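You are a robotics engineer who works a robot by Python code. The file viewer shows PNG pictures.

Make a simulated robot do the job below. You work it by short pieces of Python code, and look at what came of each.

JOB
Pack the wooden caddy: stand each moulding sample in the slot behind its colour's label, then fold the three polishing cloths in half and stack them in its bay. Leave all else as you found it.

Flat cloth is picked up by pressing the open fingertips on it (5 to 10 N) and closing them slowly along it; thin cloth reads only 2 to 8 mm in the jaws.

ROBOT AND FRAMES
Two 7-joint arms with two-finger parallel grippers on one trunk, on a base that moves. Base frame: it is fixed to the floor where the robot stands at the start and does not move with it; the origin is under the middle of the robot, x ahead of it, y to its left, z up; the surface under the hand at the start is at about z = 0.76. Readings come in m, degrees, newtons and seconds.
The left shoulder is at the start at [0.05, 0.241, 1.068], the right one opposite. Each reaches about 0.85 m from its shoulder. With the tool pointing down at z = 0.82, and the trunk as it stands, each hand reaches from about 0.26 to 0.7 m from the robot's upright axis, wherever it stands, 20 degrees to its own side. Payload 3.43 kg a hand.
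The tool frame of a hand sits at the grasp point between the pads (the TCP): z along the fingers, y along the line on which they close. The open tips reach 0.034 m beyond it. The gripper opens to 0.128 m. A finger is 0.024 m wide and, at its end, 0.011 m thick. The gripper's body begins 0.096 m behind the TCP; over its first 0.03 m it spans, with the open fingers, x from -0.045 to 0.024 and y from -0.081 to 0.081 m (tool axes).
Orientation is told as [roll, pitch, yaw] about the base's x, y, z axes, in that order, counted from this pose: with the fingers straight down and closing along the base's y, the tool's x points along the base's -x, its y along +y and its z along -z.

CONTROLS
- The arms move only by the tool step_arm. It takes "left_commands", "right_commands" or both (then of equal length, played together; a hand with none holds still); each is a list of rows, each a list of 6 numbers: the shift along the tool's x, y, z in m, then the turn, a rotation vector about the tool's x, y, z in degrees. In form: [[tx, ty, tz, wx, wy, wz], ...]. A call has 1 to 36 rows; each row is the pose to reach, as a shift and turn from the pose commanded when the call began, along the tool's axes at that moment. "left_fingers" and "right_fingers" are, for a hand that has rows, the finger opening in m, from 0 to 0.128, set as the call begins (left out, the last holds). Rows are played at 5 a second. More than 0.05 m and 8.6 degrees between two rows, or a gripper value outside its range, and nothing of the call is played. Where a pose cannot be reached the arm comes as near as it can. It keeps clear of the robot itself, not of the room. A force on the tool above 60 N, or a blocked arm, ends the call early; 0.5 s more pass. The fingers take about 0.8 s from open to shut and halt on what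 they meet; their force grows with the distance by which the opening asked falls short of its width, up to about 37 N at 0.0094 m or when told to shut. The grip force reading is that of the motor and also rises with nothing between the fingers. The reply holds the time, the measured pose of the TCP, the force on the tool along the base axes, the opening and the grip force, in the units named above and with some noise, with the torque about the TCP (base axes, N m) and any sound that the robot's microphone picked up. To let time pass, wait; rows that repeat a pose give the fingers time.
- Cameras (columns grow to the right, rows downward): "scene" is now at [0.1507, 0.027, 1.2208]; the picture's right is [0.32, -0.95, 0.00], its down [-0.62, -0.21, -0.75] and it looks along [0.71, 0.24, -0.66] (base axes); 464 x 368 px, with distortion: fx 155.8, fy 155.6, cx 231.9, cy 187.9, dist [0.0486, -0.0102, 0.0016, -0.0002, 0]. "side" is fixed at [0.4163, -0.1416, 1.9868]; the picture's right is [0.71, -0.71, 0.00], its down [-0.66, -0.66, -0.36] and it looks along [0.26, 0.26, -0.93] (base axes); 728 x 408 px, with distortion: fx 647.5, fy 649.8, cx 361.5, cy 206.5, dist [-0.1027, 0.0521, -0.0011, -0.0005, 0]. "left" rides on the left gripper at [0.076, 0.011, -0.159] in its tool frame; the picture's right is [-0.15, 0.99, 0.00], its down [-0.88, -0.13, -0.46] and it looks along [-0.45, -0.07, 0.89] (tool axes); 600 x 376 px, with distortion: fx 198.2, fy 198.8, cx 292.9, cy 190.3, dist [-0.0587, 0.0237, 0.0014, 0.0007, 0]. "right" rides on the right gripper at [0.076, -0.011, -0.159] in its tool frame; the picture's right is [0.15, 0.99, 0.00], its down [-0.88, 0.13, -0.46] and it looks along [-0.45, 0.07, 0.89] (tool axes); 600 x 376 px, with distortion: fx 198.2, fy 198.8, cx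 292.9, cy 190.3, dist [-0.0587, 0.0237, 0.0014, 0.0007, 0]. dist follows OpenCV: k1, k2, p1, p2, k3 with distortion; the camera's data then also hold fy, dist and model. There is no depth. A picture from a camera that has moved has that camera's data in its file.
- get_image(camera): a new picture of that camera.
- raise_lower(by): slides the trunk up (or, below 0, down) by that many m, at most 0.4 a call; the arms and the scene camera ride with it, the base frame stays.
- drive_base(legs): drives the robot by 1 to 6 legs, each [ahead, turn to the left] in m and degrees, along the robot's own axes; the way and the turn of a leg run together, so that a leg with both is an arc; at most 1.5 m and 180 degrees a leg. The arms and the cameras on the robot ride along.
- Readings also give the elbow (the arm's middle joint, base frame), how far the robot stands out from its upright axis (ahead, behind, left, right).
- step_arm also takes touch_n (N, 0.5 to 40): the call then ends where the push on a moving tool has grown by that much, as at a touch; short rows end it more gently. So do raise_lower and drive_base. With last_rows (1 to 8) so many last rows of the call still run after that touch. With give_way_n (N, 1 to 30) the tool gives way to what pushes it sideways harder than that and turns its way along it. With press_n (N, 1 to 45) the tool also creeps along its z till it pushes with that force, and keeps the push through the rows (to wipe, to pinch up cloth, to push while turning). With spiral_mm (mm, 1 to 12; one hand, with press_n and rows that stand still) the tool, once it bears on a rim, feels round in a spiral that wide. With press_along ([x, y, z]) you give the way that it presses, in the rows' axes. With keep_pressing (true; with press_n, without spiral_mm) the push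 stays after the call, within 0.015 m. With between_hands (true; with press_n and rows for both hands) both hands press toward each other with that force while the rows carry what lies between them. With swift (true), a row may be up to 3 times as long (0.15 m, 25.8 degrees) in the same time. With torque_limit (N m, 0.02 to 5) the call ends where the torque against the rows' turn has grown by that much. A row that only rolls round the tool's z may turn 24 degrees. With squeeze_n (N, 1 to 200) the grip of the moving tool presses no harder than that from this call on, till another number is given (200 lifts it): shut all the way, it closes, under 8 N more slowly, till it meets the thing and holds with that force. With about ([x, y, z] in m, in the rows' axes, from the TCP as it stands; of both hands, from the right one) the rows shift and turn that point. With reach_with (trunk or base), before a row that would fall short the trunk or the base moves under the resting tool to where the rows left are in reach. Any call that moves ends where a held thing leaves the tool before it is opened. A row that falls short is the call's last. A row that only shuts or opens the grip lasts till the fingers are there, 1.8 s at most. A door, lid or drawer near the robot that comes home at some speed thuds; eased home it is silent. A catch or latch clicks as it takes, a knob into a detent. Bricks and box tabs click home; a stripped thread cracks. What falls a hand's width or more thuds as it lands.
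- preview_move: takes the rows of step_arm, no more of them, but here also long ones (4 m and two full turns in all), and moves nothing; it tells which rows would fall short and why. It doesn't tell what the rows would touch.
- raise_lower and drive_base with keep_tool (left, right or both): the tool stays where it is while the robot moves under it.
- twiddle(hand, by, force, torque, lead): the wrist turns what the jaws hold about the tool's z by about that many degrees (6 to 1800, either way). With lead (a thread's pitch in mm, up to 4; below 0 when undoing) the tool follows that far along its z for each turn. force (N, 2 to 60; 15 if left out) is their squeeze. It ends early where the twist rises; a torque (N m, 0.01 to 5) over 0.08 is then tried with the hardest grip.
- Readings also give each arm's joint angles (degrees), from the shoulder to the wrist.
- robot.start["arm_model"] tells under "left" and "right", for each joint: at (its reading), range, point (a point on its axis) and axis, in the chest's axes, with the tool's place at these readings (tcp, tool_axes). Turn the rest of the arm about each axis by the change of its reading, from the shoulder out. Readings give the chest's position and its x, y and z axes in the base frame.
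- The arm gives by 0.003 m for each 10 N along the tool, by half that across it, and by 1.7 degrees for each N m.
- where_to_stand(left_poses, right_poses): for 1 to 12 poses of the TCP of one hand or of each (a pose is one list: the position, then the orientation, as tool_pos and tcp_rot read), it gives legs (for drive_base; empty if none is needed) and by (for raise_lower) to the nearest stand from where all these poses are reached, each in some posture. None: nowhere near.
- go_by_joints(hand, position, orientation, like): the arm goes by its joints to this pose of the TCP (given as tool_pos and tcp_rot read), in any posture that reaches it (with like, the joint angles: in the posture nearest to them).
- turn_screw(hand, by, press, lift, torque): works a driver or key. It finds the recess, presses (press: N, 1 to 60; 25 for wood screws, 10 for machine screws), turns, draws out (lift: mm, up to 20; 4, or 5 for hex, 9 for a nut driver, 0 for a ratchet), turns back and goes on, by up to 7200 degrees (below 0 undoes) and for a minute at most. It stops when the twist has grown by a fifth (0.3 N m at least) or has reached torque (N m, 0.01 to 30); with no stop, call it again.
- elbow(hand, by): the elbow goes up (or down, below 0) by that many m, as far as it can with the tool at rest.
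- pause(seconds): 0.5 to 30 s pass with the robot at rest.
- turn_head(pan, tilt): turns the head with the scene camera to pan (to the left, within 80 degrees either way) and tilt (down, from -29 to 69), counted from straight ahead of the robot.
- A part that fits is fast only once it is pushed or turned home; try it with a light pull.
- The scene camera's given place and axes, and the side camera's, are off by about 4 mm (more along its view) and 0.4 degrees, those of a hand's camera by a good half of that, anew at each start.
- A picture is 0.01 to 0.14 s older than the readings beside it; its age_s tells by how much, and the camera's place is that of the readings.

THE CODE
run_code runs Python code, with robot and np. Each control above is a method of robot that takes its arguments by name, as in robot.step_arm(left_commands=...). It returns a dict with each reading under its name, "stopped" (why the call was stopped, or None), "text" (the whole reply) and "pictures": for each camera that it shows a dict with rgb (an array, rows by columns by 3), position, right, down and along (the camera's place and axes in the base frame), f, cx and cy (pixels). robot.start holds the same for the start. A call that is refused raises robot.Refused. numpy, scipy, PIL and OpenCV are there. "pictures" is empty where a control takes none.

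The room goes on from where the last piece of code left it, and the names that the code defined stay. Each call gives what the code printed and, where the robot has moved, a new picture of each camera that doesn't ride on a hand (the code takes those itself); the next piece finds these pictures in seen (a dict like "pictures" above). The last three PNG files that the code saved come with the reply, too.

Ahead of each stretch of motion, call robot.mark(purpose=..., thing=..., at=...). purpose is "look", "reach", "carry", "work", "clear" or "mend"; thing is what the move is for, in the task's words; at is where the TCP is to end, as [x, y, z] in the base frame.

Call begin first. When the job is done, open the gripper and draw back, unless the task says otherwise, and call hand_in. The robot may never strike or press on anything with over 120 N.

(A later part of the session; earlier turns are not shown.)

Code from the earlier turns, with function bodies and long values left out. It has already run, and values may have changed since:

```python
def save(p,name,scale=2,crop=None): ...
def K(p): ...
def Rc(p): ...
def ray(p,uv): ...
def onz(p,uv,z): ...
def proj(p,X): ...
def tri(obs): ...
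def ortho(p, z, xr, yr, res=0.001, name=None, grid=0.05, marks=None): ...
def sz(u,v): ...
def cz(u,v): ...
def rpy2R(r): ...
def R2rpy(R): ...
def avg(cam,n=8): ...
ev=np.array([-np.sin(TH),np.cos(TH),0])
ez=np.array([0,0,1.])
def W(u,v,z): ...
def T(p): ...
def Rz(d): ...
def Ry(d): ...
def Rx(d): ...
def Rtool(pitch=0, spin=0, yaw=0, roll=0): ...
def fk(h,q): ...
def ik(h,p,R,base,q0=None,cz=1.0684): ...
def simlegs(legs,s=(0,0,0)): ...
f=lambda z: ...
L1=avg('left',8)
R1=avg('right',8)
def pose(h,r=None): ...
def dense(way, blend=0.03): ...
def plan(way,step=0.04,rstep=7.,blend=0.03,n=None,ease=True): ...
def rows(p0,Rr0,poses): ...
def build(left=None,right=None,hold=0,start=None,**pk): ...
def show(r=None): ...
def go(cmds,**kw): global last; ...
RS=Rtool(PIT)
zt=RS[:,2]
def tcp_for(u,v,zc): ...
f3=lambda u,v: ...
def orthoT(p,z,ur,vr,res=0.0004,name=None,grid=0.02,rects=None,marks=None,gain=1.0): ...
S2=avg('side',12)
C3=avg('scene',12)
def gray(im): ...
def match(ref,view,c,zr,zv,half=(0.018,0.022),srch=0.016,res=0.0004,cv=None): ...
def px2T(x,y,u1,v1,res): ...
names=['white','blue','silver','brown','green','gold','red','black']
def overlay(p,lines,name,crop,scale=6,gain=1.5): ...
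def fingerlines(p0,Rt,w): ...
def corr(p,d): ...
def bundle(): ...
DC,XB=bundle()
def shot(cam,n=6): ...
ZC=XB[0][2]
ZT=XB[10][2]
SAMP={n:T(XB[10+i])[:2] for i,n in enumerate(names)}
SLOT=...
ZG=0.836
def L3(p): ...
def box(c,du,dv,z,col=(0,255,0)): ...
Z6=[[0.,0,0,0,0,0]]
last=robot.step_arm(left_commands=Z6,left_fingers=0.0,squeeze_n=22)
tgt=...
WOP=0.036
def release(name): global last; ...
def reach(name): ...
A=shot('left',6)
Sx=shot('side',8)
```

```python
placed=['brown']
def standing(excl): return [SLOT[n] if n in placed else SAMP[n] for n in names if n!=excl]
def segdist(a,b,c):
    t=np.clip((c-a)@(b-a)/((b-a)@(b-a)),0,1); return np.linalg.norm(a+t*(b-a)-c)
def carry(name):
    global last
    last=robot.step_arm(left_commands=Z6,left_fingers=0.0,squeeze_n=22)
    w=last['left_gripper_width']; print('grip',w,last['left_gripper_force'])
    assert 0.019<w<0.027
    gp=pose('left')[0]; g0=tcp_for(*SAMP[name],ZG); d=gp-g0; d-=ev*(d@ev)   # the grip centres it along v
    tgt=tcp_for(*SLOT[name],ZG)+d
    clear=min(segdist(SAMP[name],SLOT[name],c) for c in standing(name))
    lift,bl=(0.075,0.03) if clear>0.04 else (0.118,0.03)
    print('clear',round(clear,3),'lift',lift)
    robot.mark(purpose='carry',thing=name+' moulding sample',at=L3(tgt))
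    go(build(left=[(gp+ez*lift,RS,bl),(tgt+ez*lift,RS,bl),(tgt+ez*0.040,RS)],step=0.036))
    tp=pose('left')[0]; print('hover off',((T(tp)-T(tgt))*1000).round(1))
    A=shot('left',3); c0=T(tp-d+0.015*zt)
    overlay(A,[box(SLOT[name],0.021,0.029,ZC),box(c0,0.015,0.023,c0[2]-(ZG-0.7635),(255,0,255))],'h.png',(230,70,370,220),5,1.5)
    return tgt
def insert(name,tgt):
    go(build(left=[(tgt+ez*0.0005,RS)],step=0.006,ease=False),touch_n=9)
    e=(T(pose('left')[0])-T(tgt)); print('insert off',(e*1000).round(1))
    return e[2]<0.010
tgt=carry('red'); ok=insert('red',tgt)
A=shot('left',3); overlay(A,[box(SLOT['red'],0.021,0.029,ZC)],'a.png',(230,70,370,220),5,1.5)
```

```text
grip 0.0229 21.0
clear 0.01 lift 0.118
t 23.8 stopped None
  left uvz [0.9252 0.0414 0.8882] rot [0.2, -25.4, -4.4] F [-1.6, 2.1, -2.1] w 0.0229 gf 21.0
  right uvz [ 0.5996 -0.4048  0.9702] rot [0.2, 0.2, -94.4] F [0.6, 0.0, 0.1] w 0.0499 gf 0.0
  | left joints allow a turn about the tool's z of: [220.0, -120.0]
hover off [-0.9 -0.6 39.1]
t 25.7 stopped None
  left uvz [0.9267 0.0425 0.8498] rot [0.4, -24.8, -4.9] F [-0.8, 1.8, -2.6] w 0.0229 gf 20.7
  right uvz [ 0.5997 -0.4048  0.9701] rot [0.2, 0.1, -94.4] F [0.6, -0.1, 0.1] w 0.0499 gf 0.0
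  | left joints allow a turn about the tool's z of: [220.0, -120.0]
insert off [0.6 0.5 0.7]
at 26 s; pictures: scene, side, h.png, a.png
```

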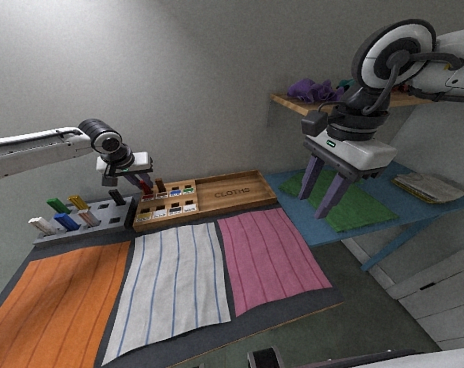

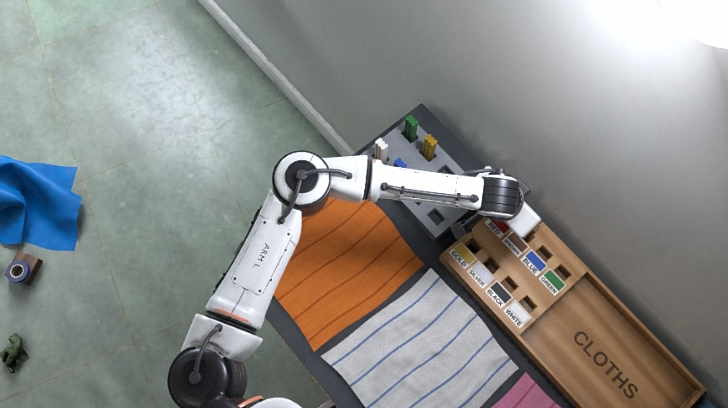

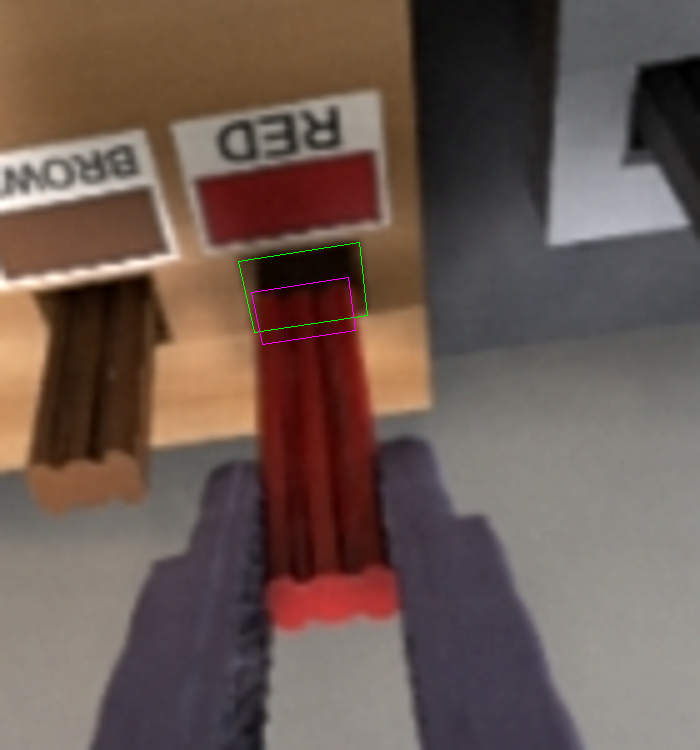

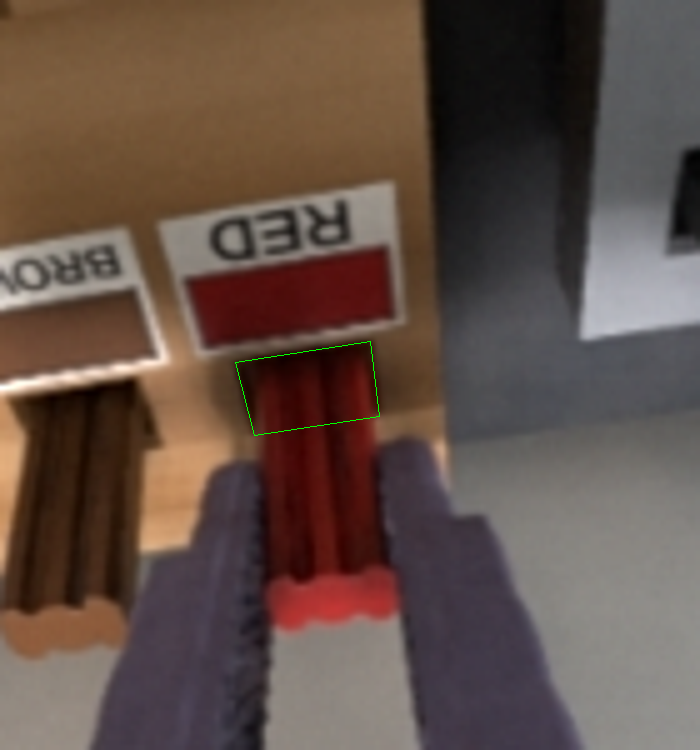

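```python
WOP=0.034
release('red'); placed.append('red')
for nm in ['blue','green']:
    reach(nm); tgt=carry(nm); ok=insert(nm,tgt)
    if not ok: break
    if nm!='green': release(nm); placed.append(nm)
A=shot('left',3); save(A,'l.png',2)
```

```text
released 0.034 None
t 29.1 stopped None
  left uvz [0.8185 0.2474 0.8502] rot [0.4, -25.2, -4.7] F [-1.2, 2.5, -2.1] w 0.034 gf 0.1
  right uvz [ 0.5996 -0.4048  0.9702] rot [0.2, 0.1, -94.4] F [0.8, 0.3, 0.7] w 0.0499 gf 0.0
  | left joints allow a turn about the tool's z of: [200.0, -130.0]
off [ 0.  -0.6  0.6]
grip 0.0231 20.5
clear 0.017 lift 0.118
t 33.6 stopped None
  left uvz [ 0.9261 -0.0574  0.8915] rot [-0.2, -25.1, -4.4] F [-0.8, 0.9, -1.6] w 0.0229 gf 20.3
  right uvz [ 0.5997 -0.4047  0.9701] rot [0.2, 0.1, -94.4] F [0.6, 0.6, 0.1] w 0.0499 gf 0.0
  | left joints allow a turn about the tool's z of: [220.0, -120.0]
hover off [ 0.4  0.8 41.4]
t 35.5 stopped None
  left uvz [ 0.9252 -0.0582  0.8503] rot [-0.1, -25.0, -4.4] F [-2.4, 1.8, -2.5] w 0.0229 gf 20.1
  right uvz [ 0.5996 -0.4048  0.9701] rot [0.2, 0.1, -94.4] F [0.7, 0.5, 0.2] w 0.0499 gf 0.0
  | left joints allow a turn about the tool's z of: [230.0, -120.0]
insert off [-0.5  0.   0.2]
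released 0.034 None
t 39.8 stopped None
  left uvz [0.9002 0.3042 0.8499] rot [0.0, -24.9, -4.8] F [-1.6, 1.4, -2.8] w 0.034 gf 0.1
  right uvz [ 0.5996 -0.4048  0.9702] rot [0.2, 0.1, -94.4] F [-0.2, 0.8, 1.1] w 0.0499 gf 0.1
  | left joints allow a turn about the tool's z of: [180.0, -150.0]
off [1.5 0.  0.3]
grip 0.0231 20.5
clear 0.003 lift 0.118
t 44.8 stopped None
  left uvz [ 0.9266 -0.1079  0.8892] rot [0.0, -25.2, -4.7] F [-1.1, 0.4, -2.2] w 0.0229 gf 20.8
  right uvz [ 0.5997 -0.4048  0.9702] rot [0.2, 0.1, -94.4] F [0.3, -0.5, -0.5] w 0.0499 gf 0.0
  | left joints allow a turn about the tool's z of: [230.0, -120.0]
hover off [-0.7  0.4 39.3]
t 46.8 stopped None
  left uvz [ 0.9269 -0.1086  0.8501] rot [0.1, -25.0, -4.7] F [-1.3, 0.7, -3.5] w 0.0229 gf 20.1
  right uvz [ 0.5997 -0.4048  0.9701] rot [0.2, 0.1, -94.4] F [0.5, -0.4, -0.5] w 0.0499 gf 0.1
  | left joints allow a turn about the tool's z of: [230.0, -110.0]
insert off [-0.4 -0.3  0.2]
at 47 s; pictures: scene, side, a.png, h.png, l.png
```

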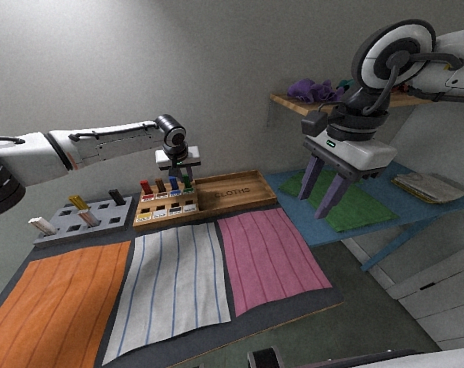

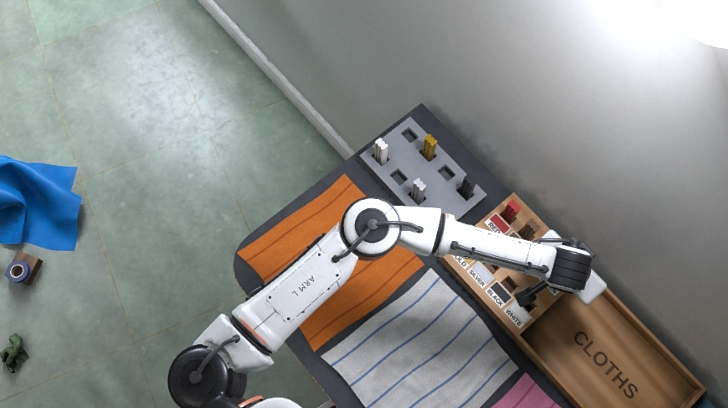

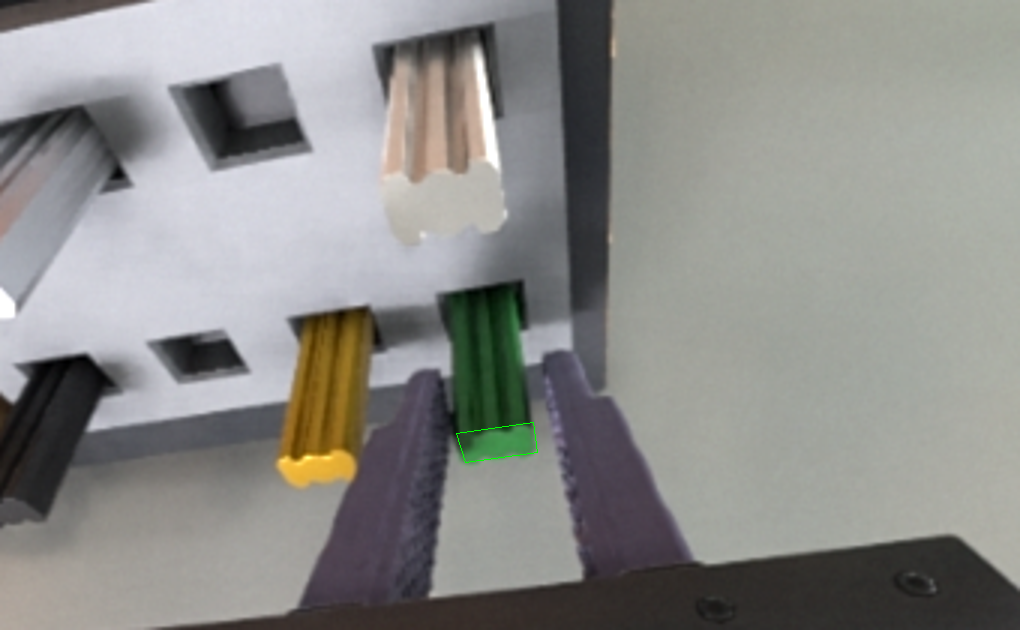

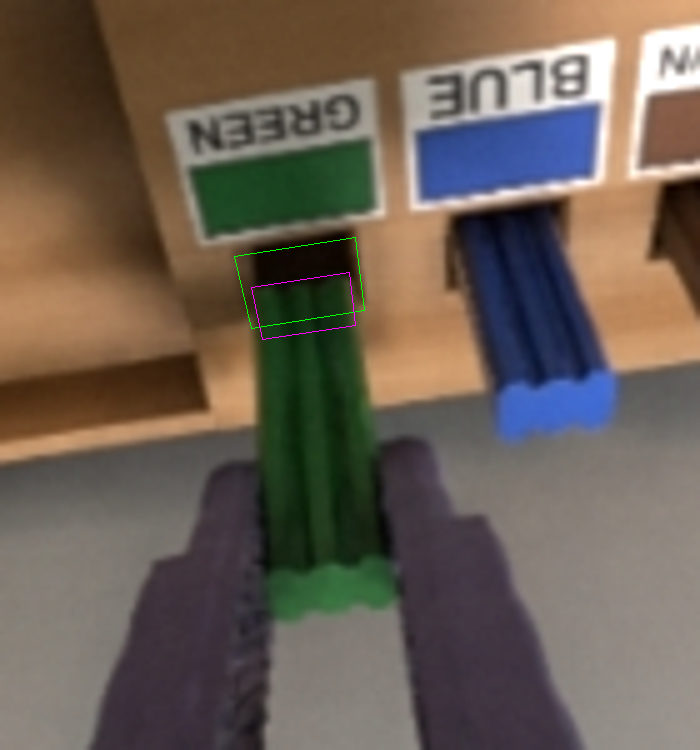

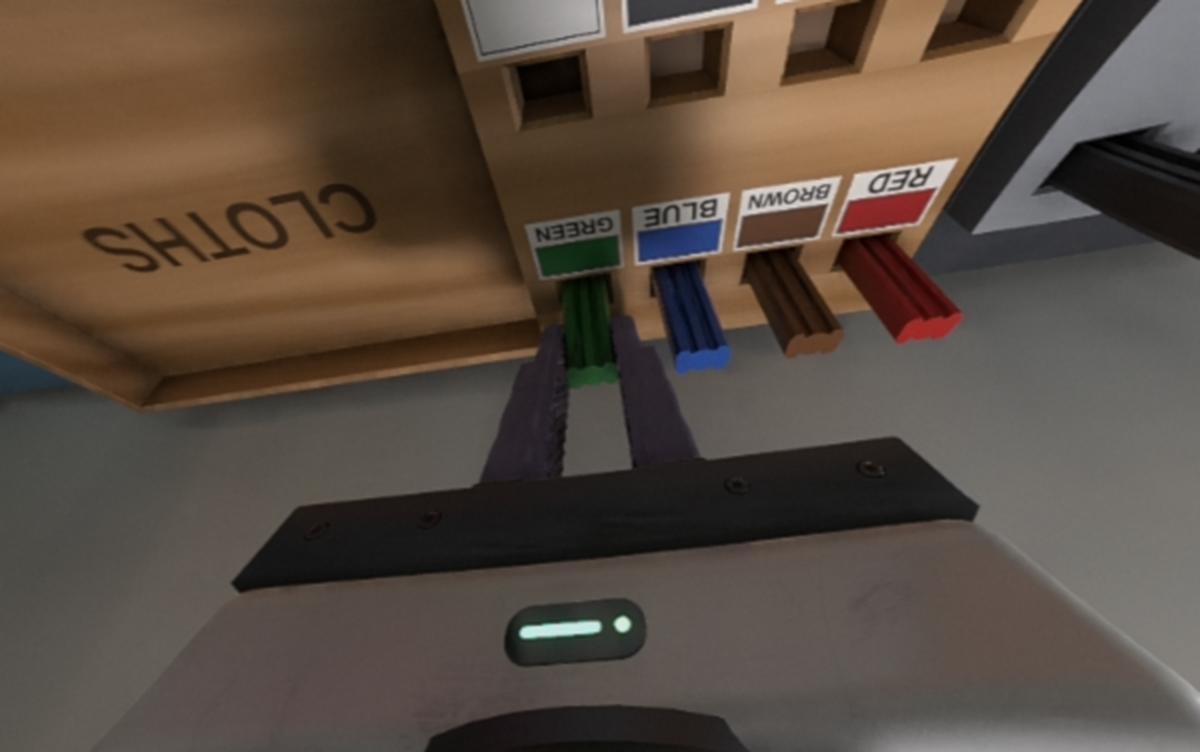

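```python
release('green'); placed.append('green')
for nm in ['black','silver']:
    reach(nm); tgt=carry(nm); ok=insert(nm,tgt)
    if not ok: break
    if nm!='silver': release(nm); placed.append(nm)
A=shot('left',3); save(A,'l.png',2)
```

```text
released 0.034 None
t 50.6 stopped None
  left uvz [0.8984 0.1353 0.8488] rot [0.2, -25.1, -4.7] F [-1.0, 1.2, -2.0] w 0.034 gf 0.1
  right uvz [ 0.5996 -0.4047  0.9702] rot [0.2, 0.1, -94.4] F [0.5, -0.6, -0.5] w 0.0499 gf 0.1
  | left joints allow a turn about the tool's z of: [210.0, -130.0]
off [-0.   0.1 -0.8]
grip 0.0231 20.7
clear 0.057 lift 0.075
t 54.2 stopped None
  left uvz [ 0.831  -0.0583  0.8888] rot [-0.1, -25.2, -4.5] F [-0.7, 0.9, -1.0] w 0.0231 gf 20.2
  right uvz [ 0.5996 -0.4047  0.9701] rot [0.2, 0.1, -94.4] F [1.2, -1.1, -0.5] w 0.0499 gf 0.0
  | left joints allow a turn about the tool's z of: [240.0, -100.0]
hover off [ 0.6 -0.1 39.7]
t 56.3 stopped None
  left uvz [ 0.8305 -0.0581  0.8494] rot [0.0, -24.7, -4.5] F [-0.7, 2.6, -1.2] w 0.0229 gf 20.6
  right uvz [ 0.5996 -0.4048  0.9701] rot [0.2, 0.1, -94.4] F [1.1, -1.0, -0.6] w 0.0499 gf 0.1
  | left joints allow a turn about the tool's z of: [250.0, -100.0]
insert off [0.2 0.1 0.3]
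released 0.034 None
t 59.8 stopped None
  left uvz [0.8177 0.1914 0.8501] rot [0.5, -25.4, -4.8] F [0.2, 2.3, -1.2] w 0.034 gf 0.1
  right uvz [ 0.5996 -0.4048  0.9701] rot [0.2, 0.1, -94.4] F [0.8, -0.8, -0.2] w 0.0499 gf 0.2
  | left joints allow a turn about the tool's z of: [220.0, -120.0]
off [-0.6  0.1  0.5]
grip 0.0229 21.4
clear 0.05 lift 0.075
t 63.4 stopped None
  left uvz [ 0.83   -0.0084  0.8908] rot [-0.4, -24.7, -4.4] F [0.4, 1.4, -0.4] w 0.0229 gf 21.9
  right uvz [ 0.5996 -0.4047  0.9701] rot [0.2, 0.1, -94.4] F [0.6, -0.4, -1.0] w 0.0499 gf 0.2
  | left joints allow a turn about the tool's z of: [240.0, -100.0]
hover off [ 0.4 -0.3 40. ]
t 65.5 stopped None
  left uvz [ 0.83   -0.0081  0.8512] rot [0.2, -24.9, -4.6] F [-1.5, 2.0, -1.8] w 0.0229 gf 21.5
  right uvz [ 0.5996 -0.4048  0.9701] rot [0.2, 0.1, -94.4] F [0.6, -0.2, -1.0] w 0.0499 gf 0.0
  | left joints allow a turn about the tool's z of: [240.0, -100.0]
insert off [0.4 0.  0.4]
at 65 s; pictures: scene, side, a.png, h.png, l.png
```

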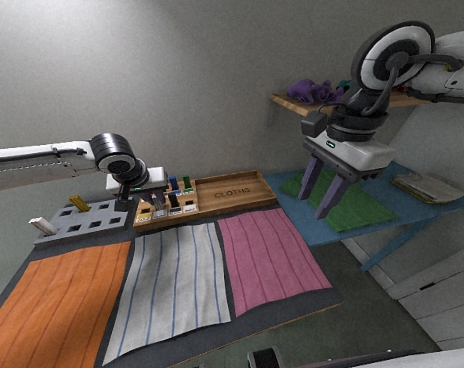

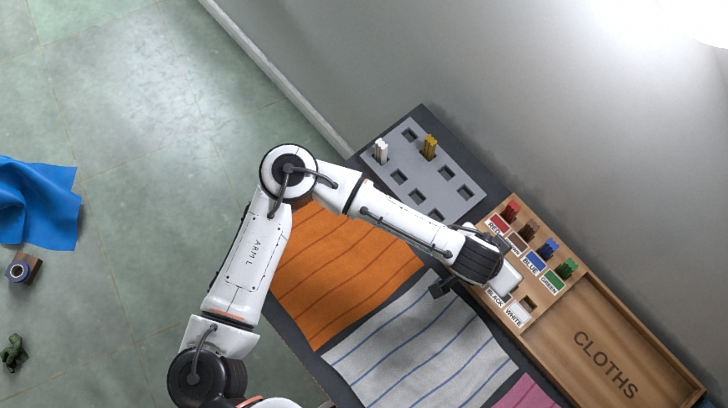

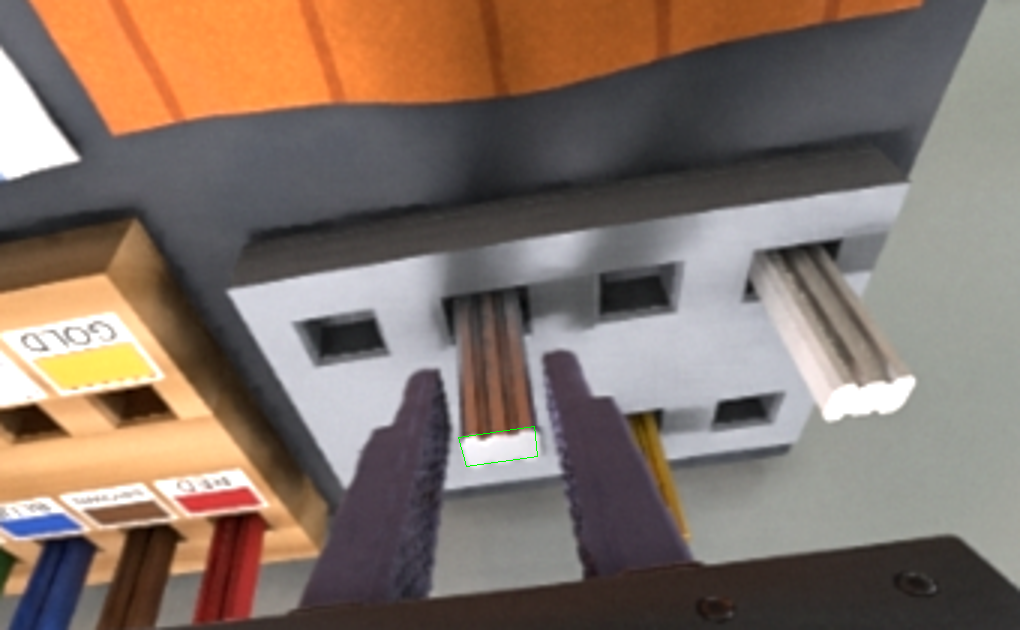

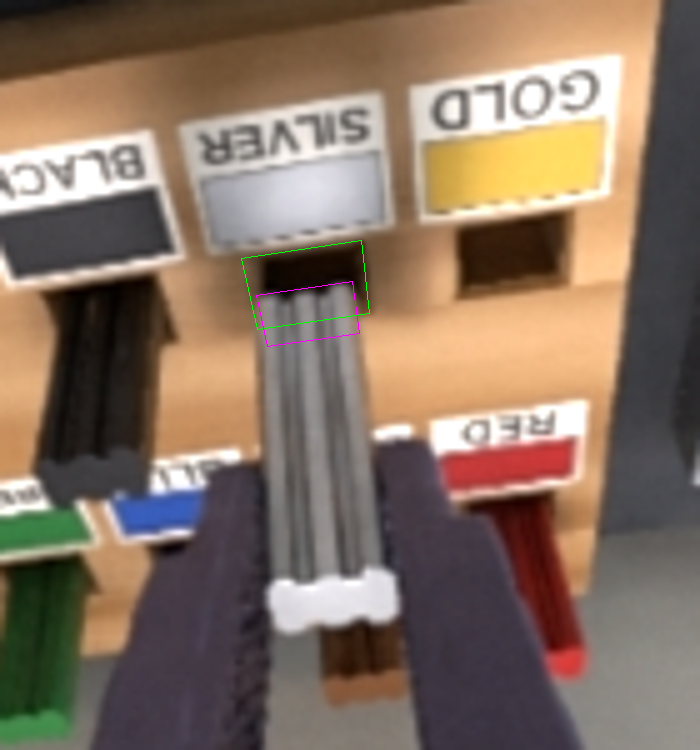

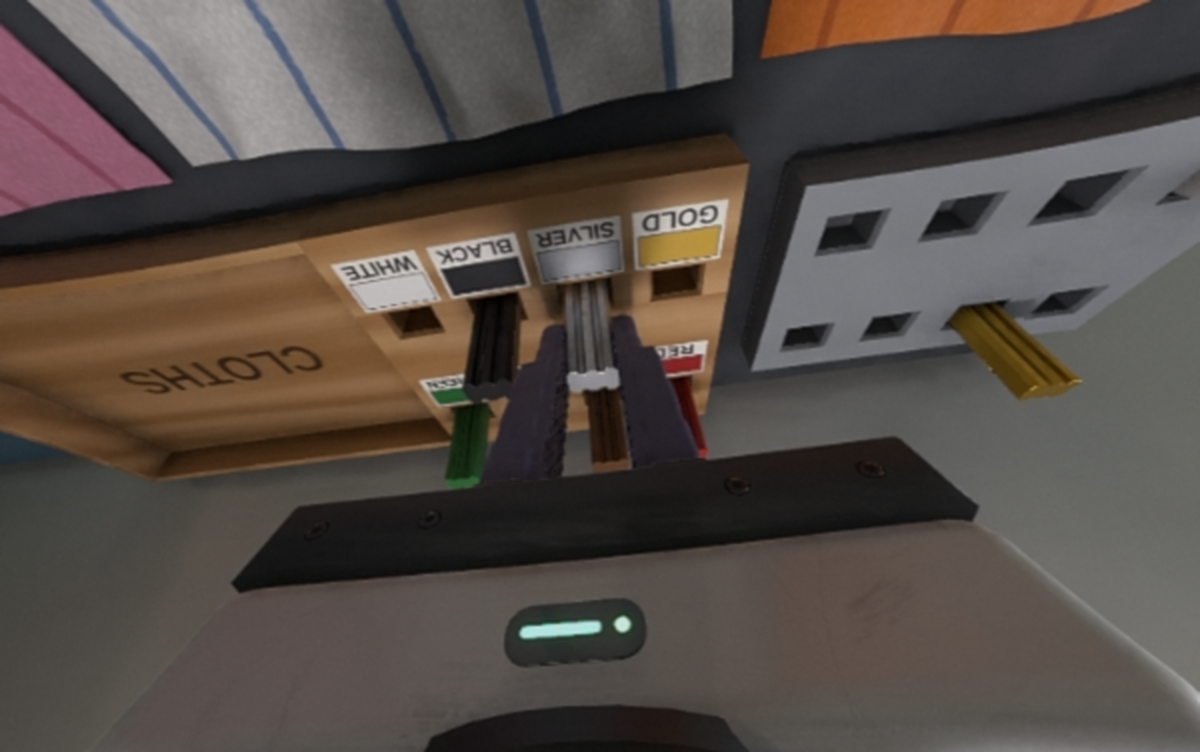

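```python
release('silver'); placed.append('silver')
for nm in ['gold','white']:
    reach(nm); tgt=carry(nm); ok=insert(nm,tgt)
    if not ok: break
    release(nm); placed.append(nm)
    if nm=='gold': pass
A=shot('left',5); save(A,'l.png',2)
Cx=shot('scene',10); Rx_=shot('right',6)
orthoT(Cx,0.759,(0.42,1.0),(-0.52,0.40),0.0007,'a.png',grid=0.05,gain=1.3)
save(Rx_,'r.png',2)
```

```text
released 0.034 None
t 69.0 stopped None
  left uvz [0.8989 0.2481 0.8505] rot [0.0, -24.9, -4.6] F [-1.4, 0.5, -1.5] w 0.034 gf 0.2
  right uvz [ 0.5996 -0.4048  0.9701] rot [0.2, 0.1, -94.4] F [0.5, -0.9, 0.1] w 0.0499 gf 0.1
  | left joints allow a turn about the tool's z of: [190.0, -140.0]
off [0.1 0.3 0.9]
grip 0.0229 20.9
clear 0.05 lift 0.075
t 72.4 stopped None
  left uvz [0.8302 0.0415 0.8905] rot [-0.2, -24.9, -4.9] F [0.2, 3.9, -1.8] w 0.0229 gf 20.7
  right uvz [ 0.5996 -0.4048  0.9701] rot [0.2, 0.1, -94.4] F [0.3, -0.7, -0.1] w 0.0499 gf 0.1
  | left joints allow a turn about the tool's z of: [230.0, -110.0]
hover off [-0.3 -0.5 40.2]
t 74.4 stopped None
  left uvz [0.8307 0.0425 0.8506] rot [0.4, -25.1, -4.7] F [-1.9, 1.6, -1.5] w 0.0229 gf 20.5
  right uvz [ 0.5996 -0.4048  0.9701] rot [0.2, 0.1, -94.4] F [0.3, -0.4, 0.3] w 0.0499 gf 0.0
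  | left joints allow a turn about the tool's z of: [240.0, -110.0]
insert off [0.1 0.5 0.3]
released 0.034 None
t 77.9 stopped None
  left uvz [0.8177 0.305  0.8491] rot [-0.2, -24.9, -4.4] F [-1.9, 0.5, -1.6] w 0.034 gf 0.0
  right uvz [ 0.5997 -0.4047  0.9701] rot [0.2, 0.1, -94.4] F [0.9, 0.3, 0.0] w 0.0499 gf 0.1
  | left joints allow a turn about the tool's z of: [190.0, -140.0]
off [-0.9  0.2 -0.5]
grip 0.0229 20.8
clear 0.001 lift 0.118
t 82.9 stopped None
  left uvz [ 0.8312 -0.109   0.8889] rot [-0.2, -25.1, -4.4] F [-1.1, 1.9, -1.7] w 0.0229 gf 20.2
  right uvz [ 0.5996 -0.4047  0.9701] rot [0.2, 0.1, -94.4] F [-0.5, 0.9, -0.2] w 0.0499 gf 0.2
  | left joints allow a turn about the tool's z of: [250.0, -100.0]
hover off [ 1.8 -0.7 39.7]
t 85.0 stopped None
  left uvz [ 0.8291 -0.1076  0.8499] rot [0.4, -25.1, -4.6] F [-1.1, 1.4, -1.9] w 0.0229 gf 20.8
  right uvz [ 0.5996 -0.4048  0.9701] rot [0.2, 0.1, -94.4] F [-0.6, 0.8, -0.1] w 0.0499 gf 0.1
  | left joints allow a turn about the tool's z of: [250.0, -150.0]
insert off [-0.3  0.7  0.7]
released 0.034 None
at 86 s; pictures: scene, side, l.png, a.png, r.png
```

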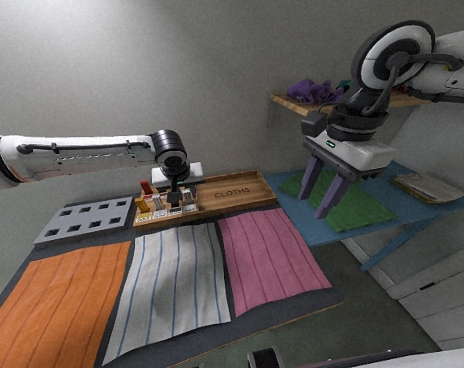

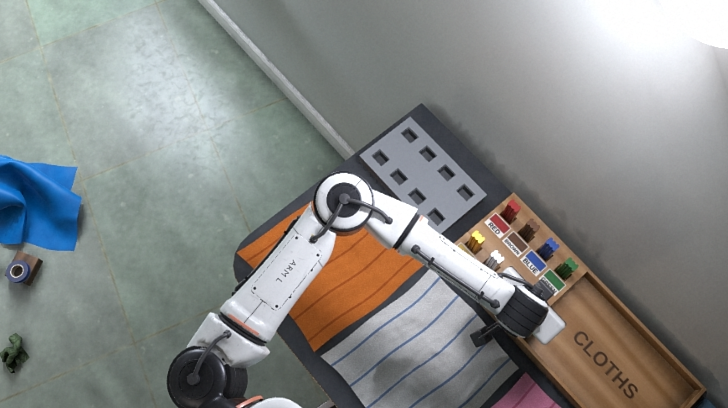

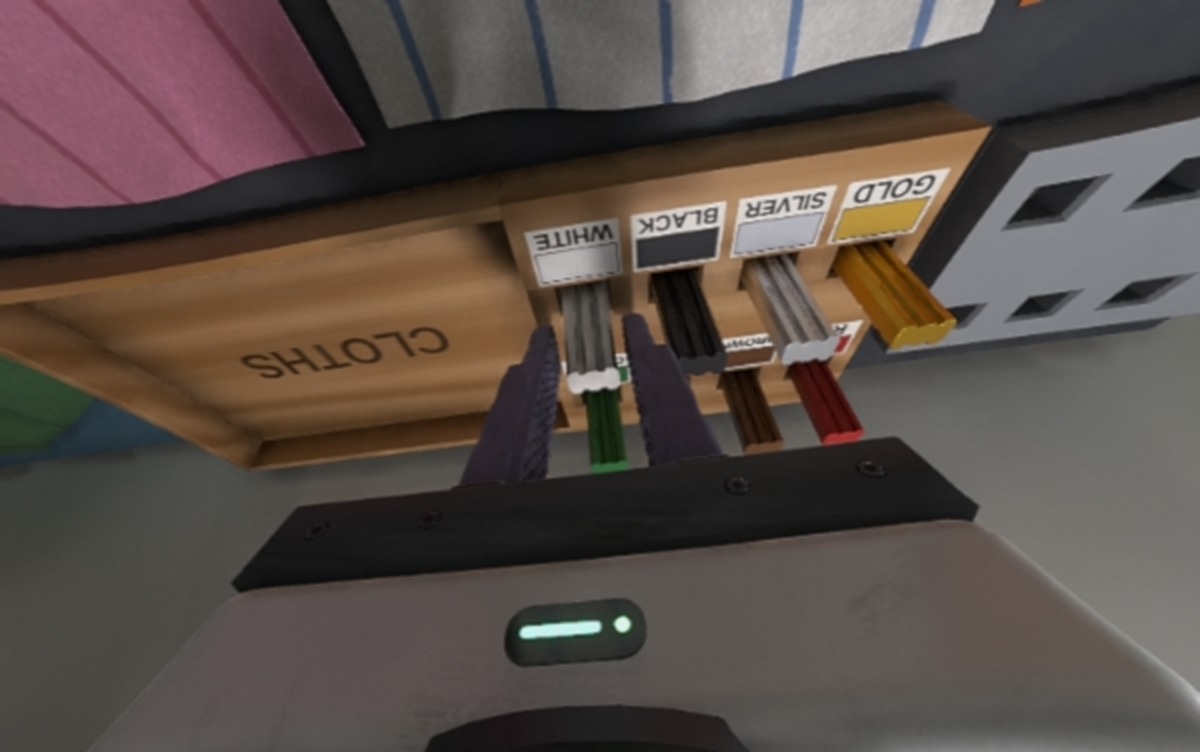

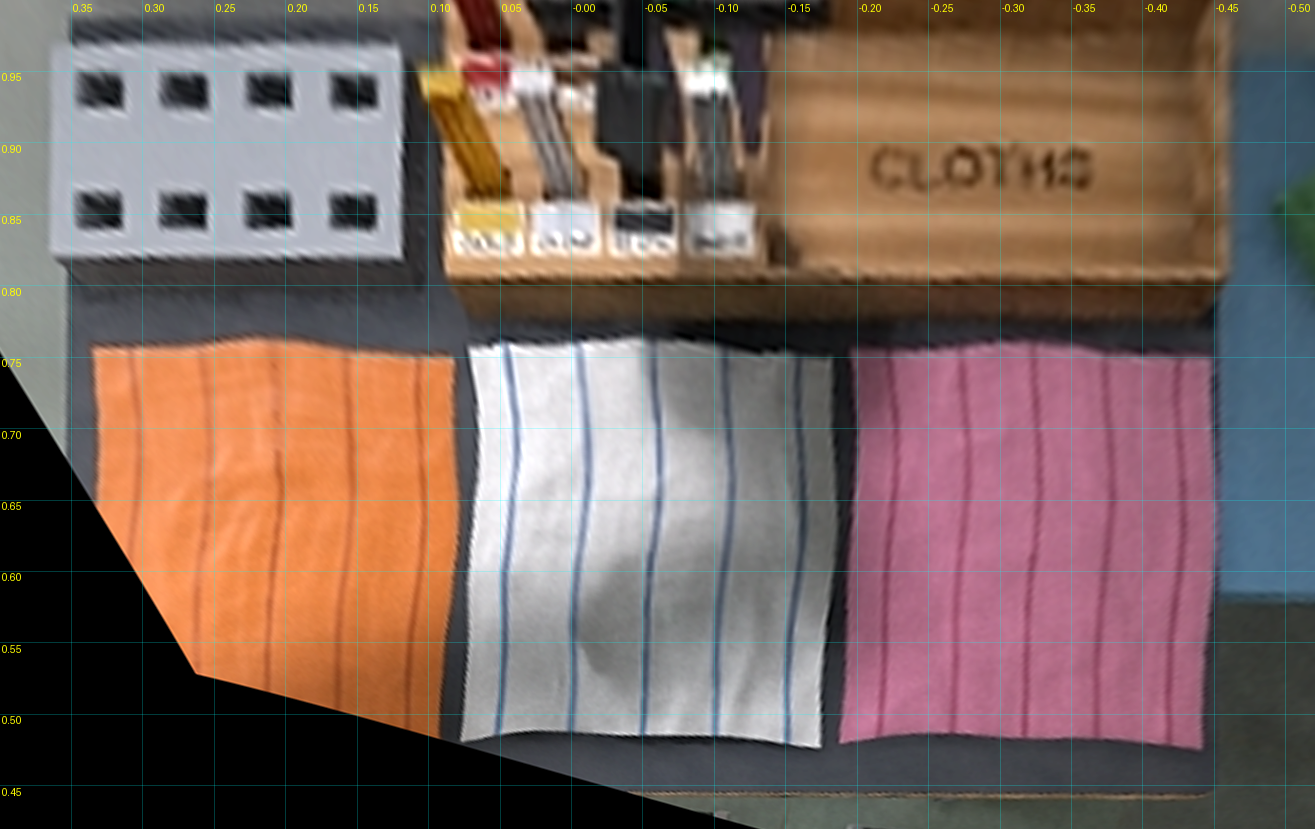

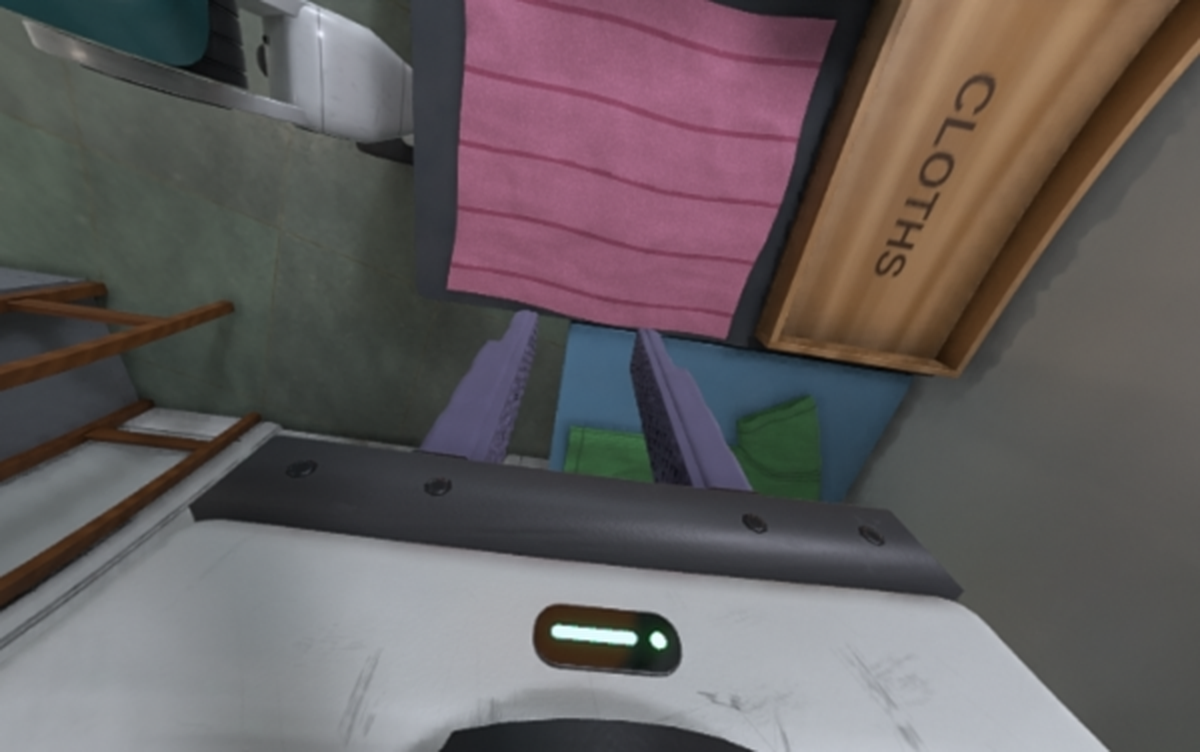

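```python
f2=lambda u,v:((u+.5)/2-.5,(v+.5)/2-.5)
print('chair feet',T(onz(Rx_,f2(228,305),0)),T(onz(Rx_,f2(255,418),0)))
R1c=corr(R1,DC['right']); L1c=corr(L1,DC['left']); C3c=corr(C3,DC['scene']); S2c=corr(S2,DC['side'])
for nm,c_ in dict(pinkTL=(0.754,-0.197),pinkTR=(0.75,-0.447),pinkBR=(0.476,-0.441),pinkBL=(0.48,-0.19),whTL=(0.758,0.072),whTR=(0.75,-0.183),whBR=(0.477,-0.174),whBL=(0.481,0.077),orTL=(0.757,0.335),orTR=(0.751,0.083)).items():
    ob=[(R1c,proj(R1c,W(*c_,0.759))[0])]
    for p in (Rx_,L1c,C3c,S2c,A):
        uv=proj(p,W(*c_,0.759))[0]
        if not(5<uv[0]<p['rgb'].shape[1]-5 and 5<uv[1]<p['rgb'].shape[0]-5): continue
        q,s=match(R1c,p,c_,0.759,0.759,half=(0.014,0.014),srch=0.008)
        if s>0.88: ob.append((p,proj(p,W(*q,0.759))[0]))
    if len(ob)>2: X,e=tri(ob); print(nm,T(X),np.round(np.array(e)*1000,1))
orthoT(R1c,0.759,(0.44,0.80),(-0.48,0.38),0.0006,'a.png',grid=0.02)
orthoT(Rx_,ZC,(0.75,1.0),(-0.47,-0.11),0.0004,'b.png',grid=0.02)
orthoT(S2c,ZC,(0.75,1.0),(-0.47,-0.11),0.0004,'c.png',grid=0.02)
```

```text
chair feet [-0.4216 -0.8107  0.    ] [-0.43   -1.2159  0.    ]
pinkTL [ 0.7531 -0.1969  0.763 ] [0.7 0.7 0.6 1.3 0.4 0.4]
pinkTR [ 0.75   -0.4456  0.7614] [0.9 1.5 0.9 1.5]
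pinkBL [ 0.4817 -0.1899  0.7645] [0.6 0.7 1.1]
whTL [0.7561 0.0684 0.7647] [0.4 0.3 0.5 0.2 0.2]
whTR [ 0.7495 -0.1827  0.7616] [0.7 0.3 0.9 0.4 0.2]
whBR [ 0.4792 -0.1739  0.766 ] [1.  0.3 1. ]
orTL [0.7558 0.33   0.7624] [0.4 1.3 1.6]
orTR [0.7496 0.0797 0.7639] [0.3 0.2 0.4 0.2]
at 86 s; pictures: a.png, b.png, c.png
```

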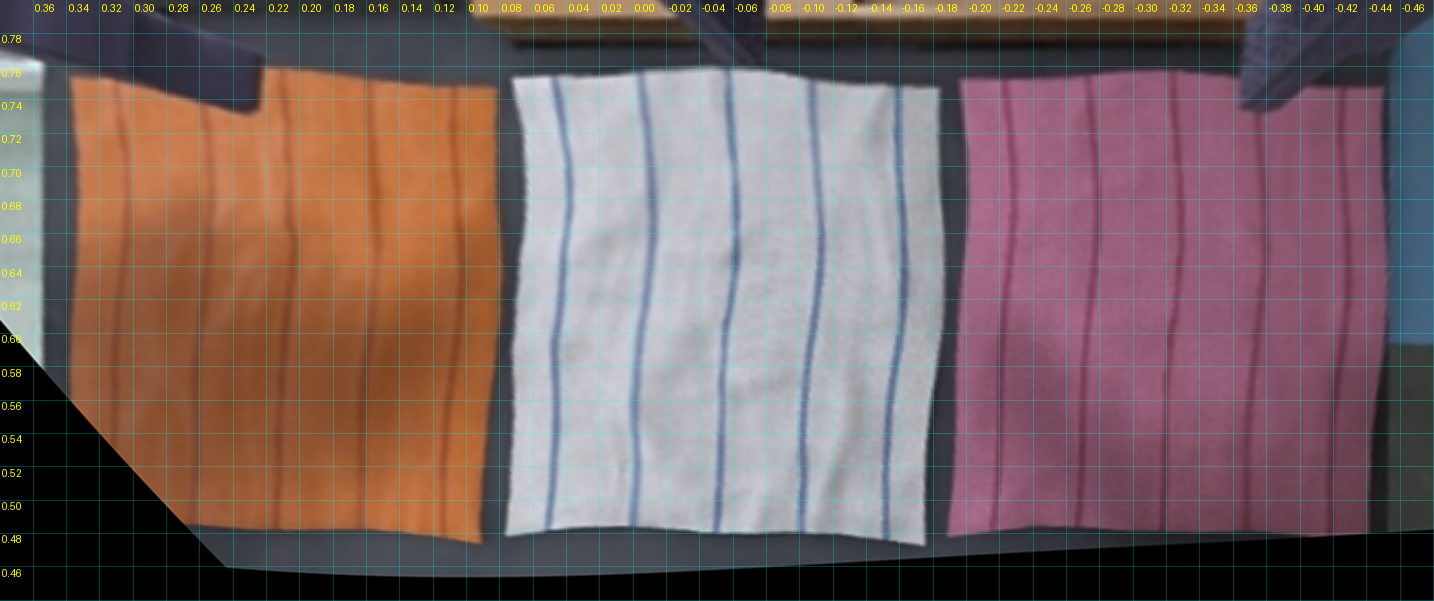

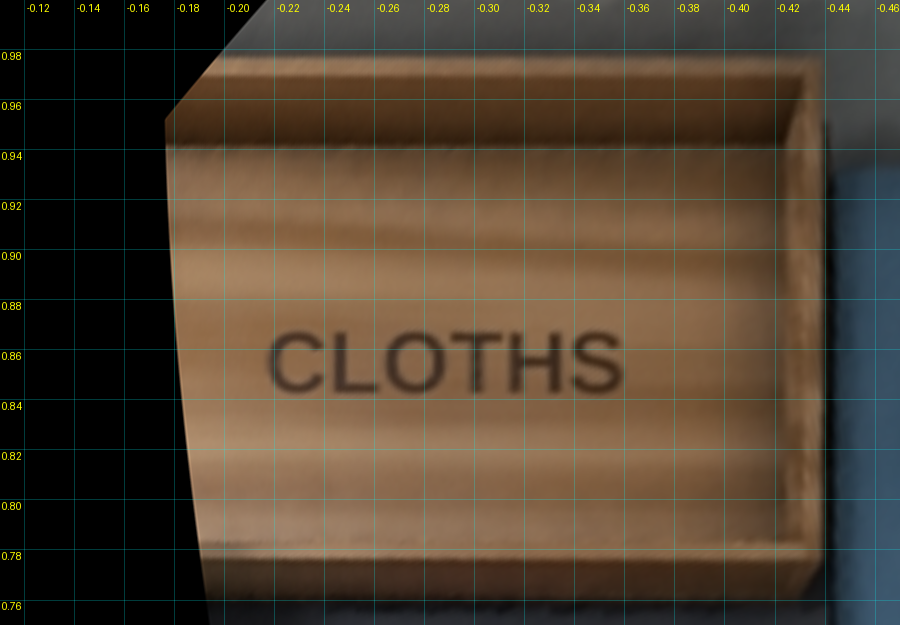

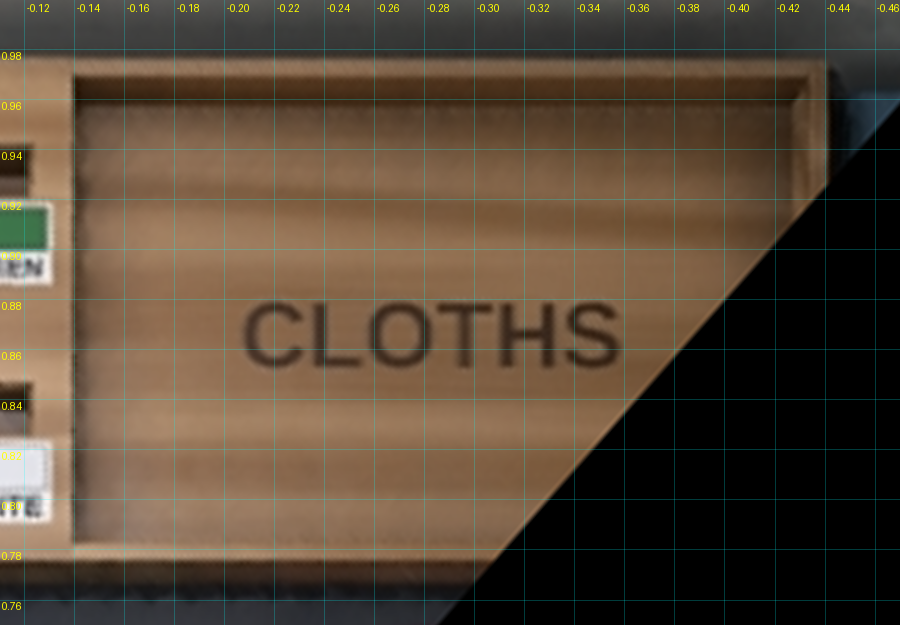

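```python
HS=0.09; UM=0.619; ZCL=0.763; BAYV=-0.2865
def RC(p): return Rtool(p,-90)
def tip(u,v,z,p): R=RC(p); return (W(u,v,z)-0.034*R[:,2],R)
def both(ws):
    # ws: (u, v centre, z of the tips, pitch[, blend])
    return dict(left=[tip(w[0],w[1]+HS,w[2],w[3])+tuple(w[4:]) for w in ws],right=[tip(w[0],w[1]-HS,w[2],w[3])+tuple(w[4:]) for w in ws])
pl=pose('left')[0]; vc=-0.320
wl=[(pl+ez*0.085,RS,0.03),tip(UM+0.01,vc+HS,0.86,0)+(0.05,),tip(UM,vc+HS,ZCL+0.005,0)]
wr=[tip(UM,vc-HS,0.84,0)+(0.04,),tip(UM,vc-HS,ZCL+0.005,0)]
c=build(left=wl,right=wr,step=0.036); print(len(c['left_commands']),robot.preview_move(**c)['text'])
rest=both([(UM,vc,0.915,0),(0.75,BAYV,0.925,30),(0.94,BAYV,0.915,45),(0.93,BAYV,0.86,45),(0.83,BAYV,0.785,48)])
c2=build(left=wl+rest['left'],right=wr+rest['right'],n=36,ease=False)
def wp(h,ws): p,R=pose(h); return rows(p,R,[(w[0],w[1]) for w in ws])
print(robot.preview_move(left_commands=wp('left',wl+rest['left']),right_commands=wp('right',[pose('right')]+wr+rest['right']))['text'])
```

```text
20 every row is in reach
every row is in reach
at 86 s; pictures: scene, side
```

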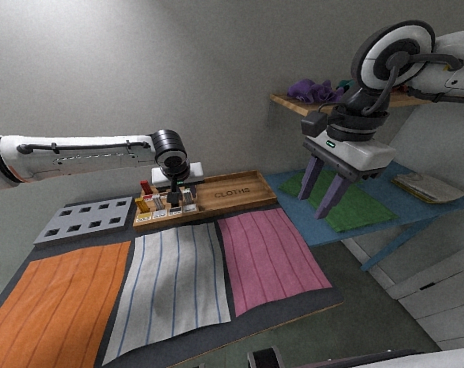

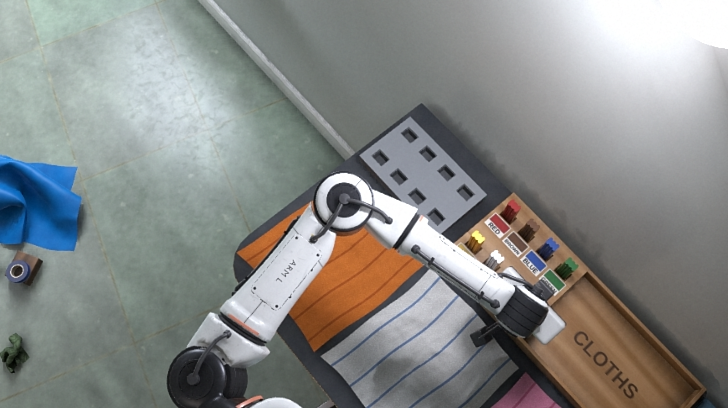

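```python
robot.mark(purpose='reach',thing='pink polishing cloth',at=L3(tip(UM,vc+HS,ZCL,0)[0]))
go(build(left=[(pl+ez*0.085,RS,0.03),tip(UM+0.02,vc+HS+0.005,0.87,0)+(0.04,),tip(UM,vc+HS,0.815,0)],right=[tip(UM,vc-HS,0.815,0)],step=0.036))
go(build(**both([(UM,vc,ZCL+0.004,0)]),step=0.018),left_fingers=0.05,right_fingers=0.05)
def views(n=3,sc=(120,110,400,340)):
    global Al,Ar,Ac
    Al=shot('left',n); Ar=shot('right',n); Ac=shot('scene',n+3)
    im=np.hstack([np.rot90(Al['rgb'][:280,100:500],2),np.rot90(Ar['rgb'][:280,100:500],2)])
    save(np.clip(im*1.2,0,255).astype(np.uint8),'hands.png',2)
    save(np.clip(Ac['rgb']*1.4,0,255).astype(np.uint8),'sc.png',4,sc)
views()
```

```text
t 89.8 stopped None
  left uvz [ 0.6181 -0.2296  0.8496] rot [-0.1, 0.0, -94.7] F [0.3, 1.1, -0.4] w 0.034 gf 0.0
  right uvz [ 0.6194 -0.41    0.849 ] rot [0.2, 0.1, -94.4] F [1.5, -1.3, 0.3] w 0.0499 gf 0.1
  | left joints allow a turn about the tool's z of: [170.0, -170.0]
  | right joints allow a turn about the tool's z of: [210.0, -130.0]
t 91.4 stopped None
  left uvz [ 0.6197 -0.23    0.8009] rot [-0.1, 0.0, -94.7] F [-0.8, 0.1, -2.1] w 0.0499 gf 0.0
  right uvz [ 0.6189 -0.4102  0.801 ] rot [-0.4, 0.1, -94.9] F [0.1, -0.9, 0.1] w 0.0499 gf 0.0
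  | left joints allow a turn about the tool's z of: [170.0, -180.0]
  | right joints allow a turn about the tool's z of: [210.0, -130.0]
at 91 s; pictures: scene, side, hands.png, sc.png
```

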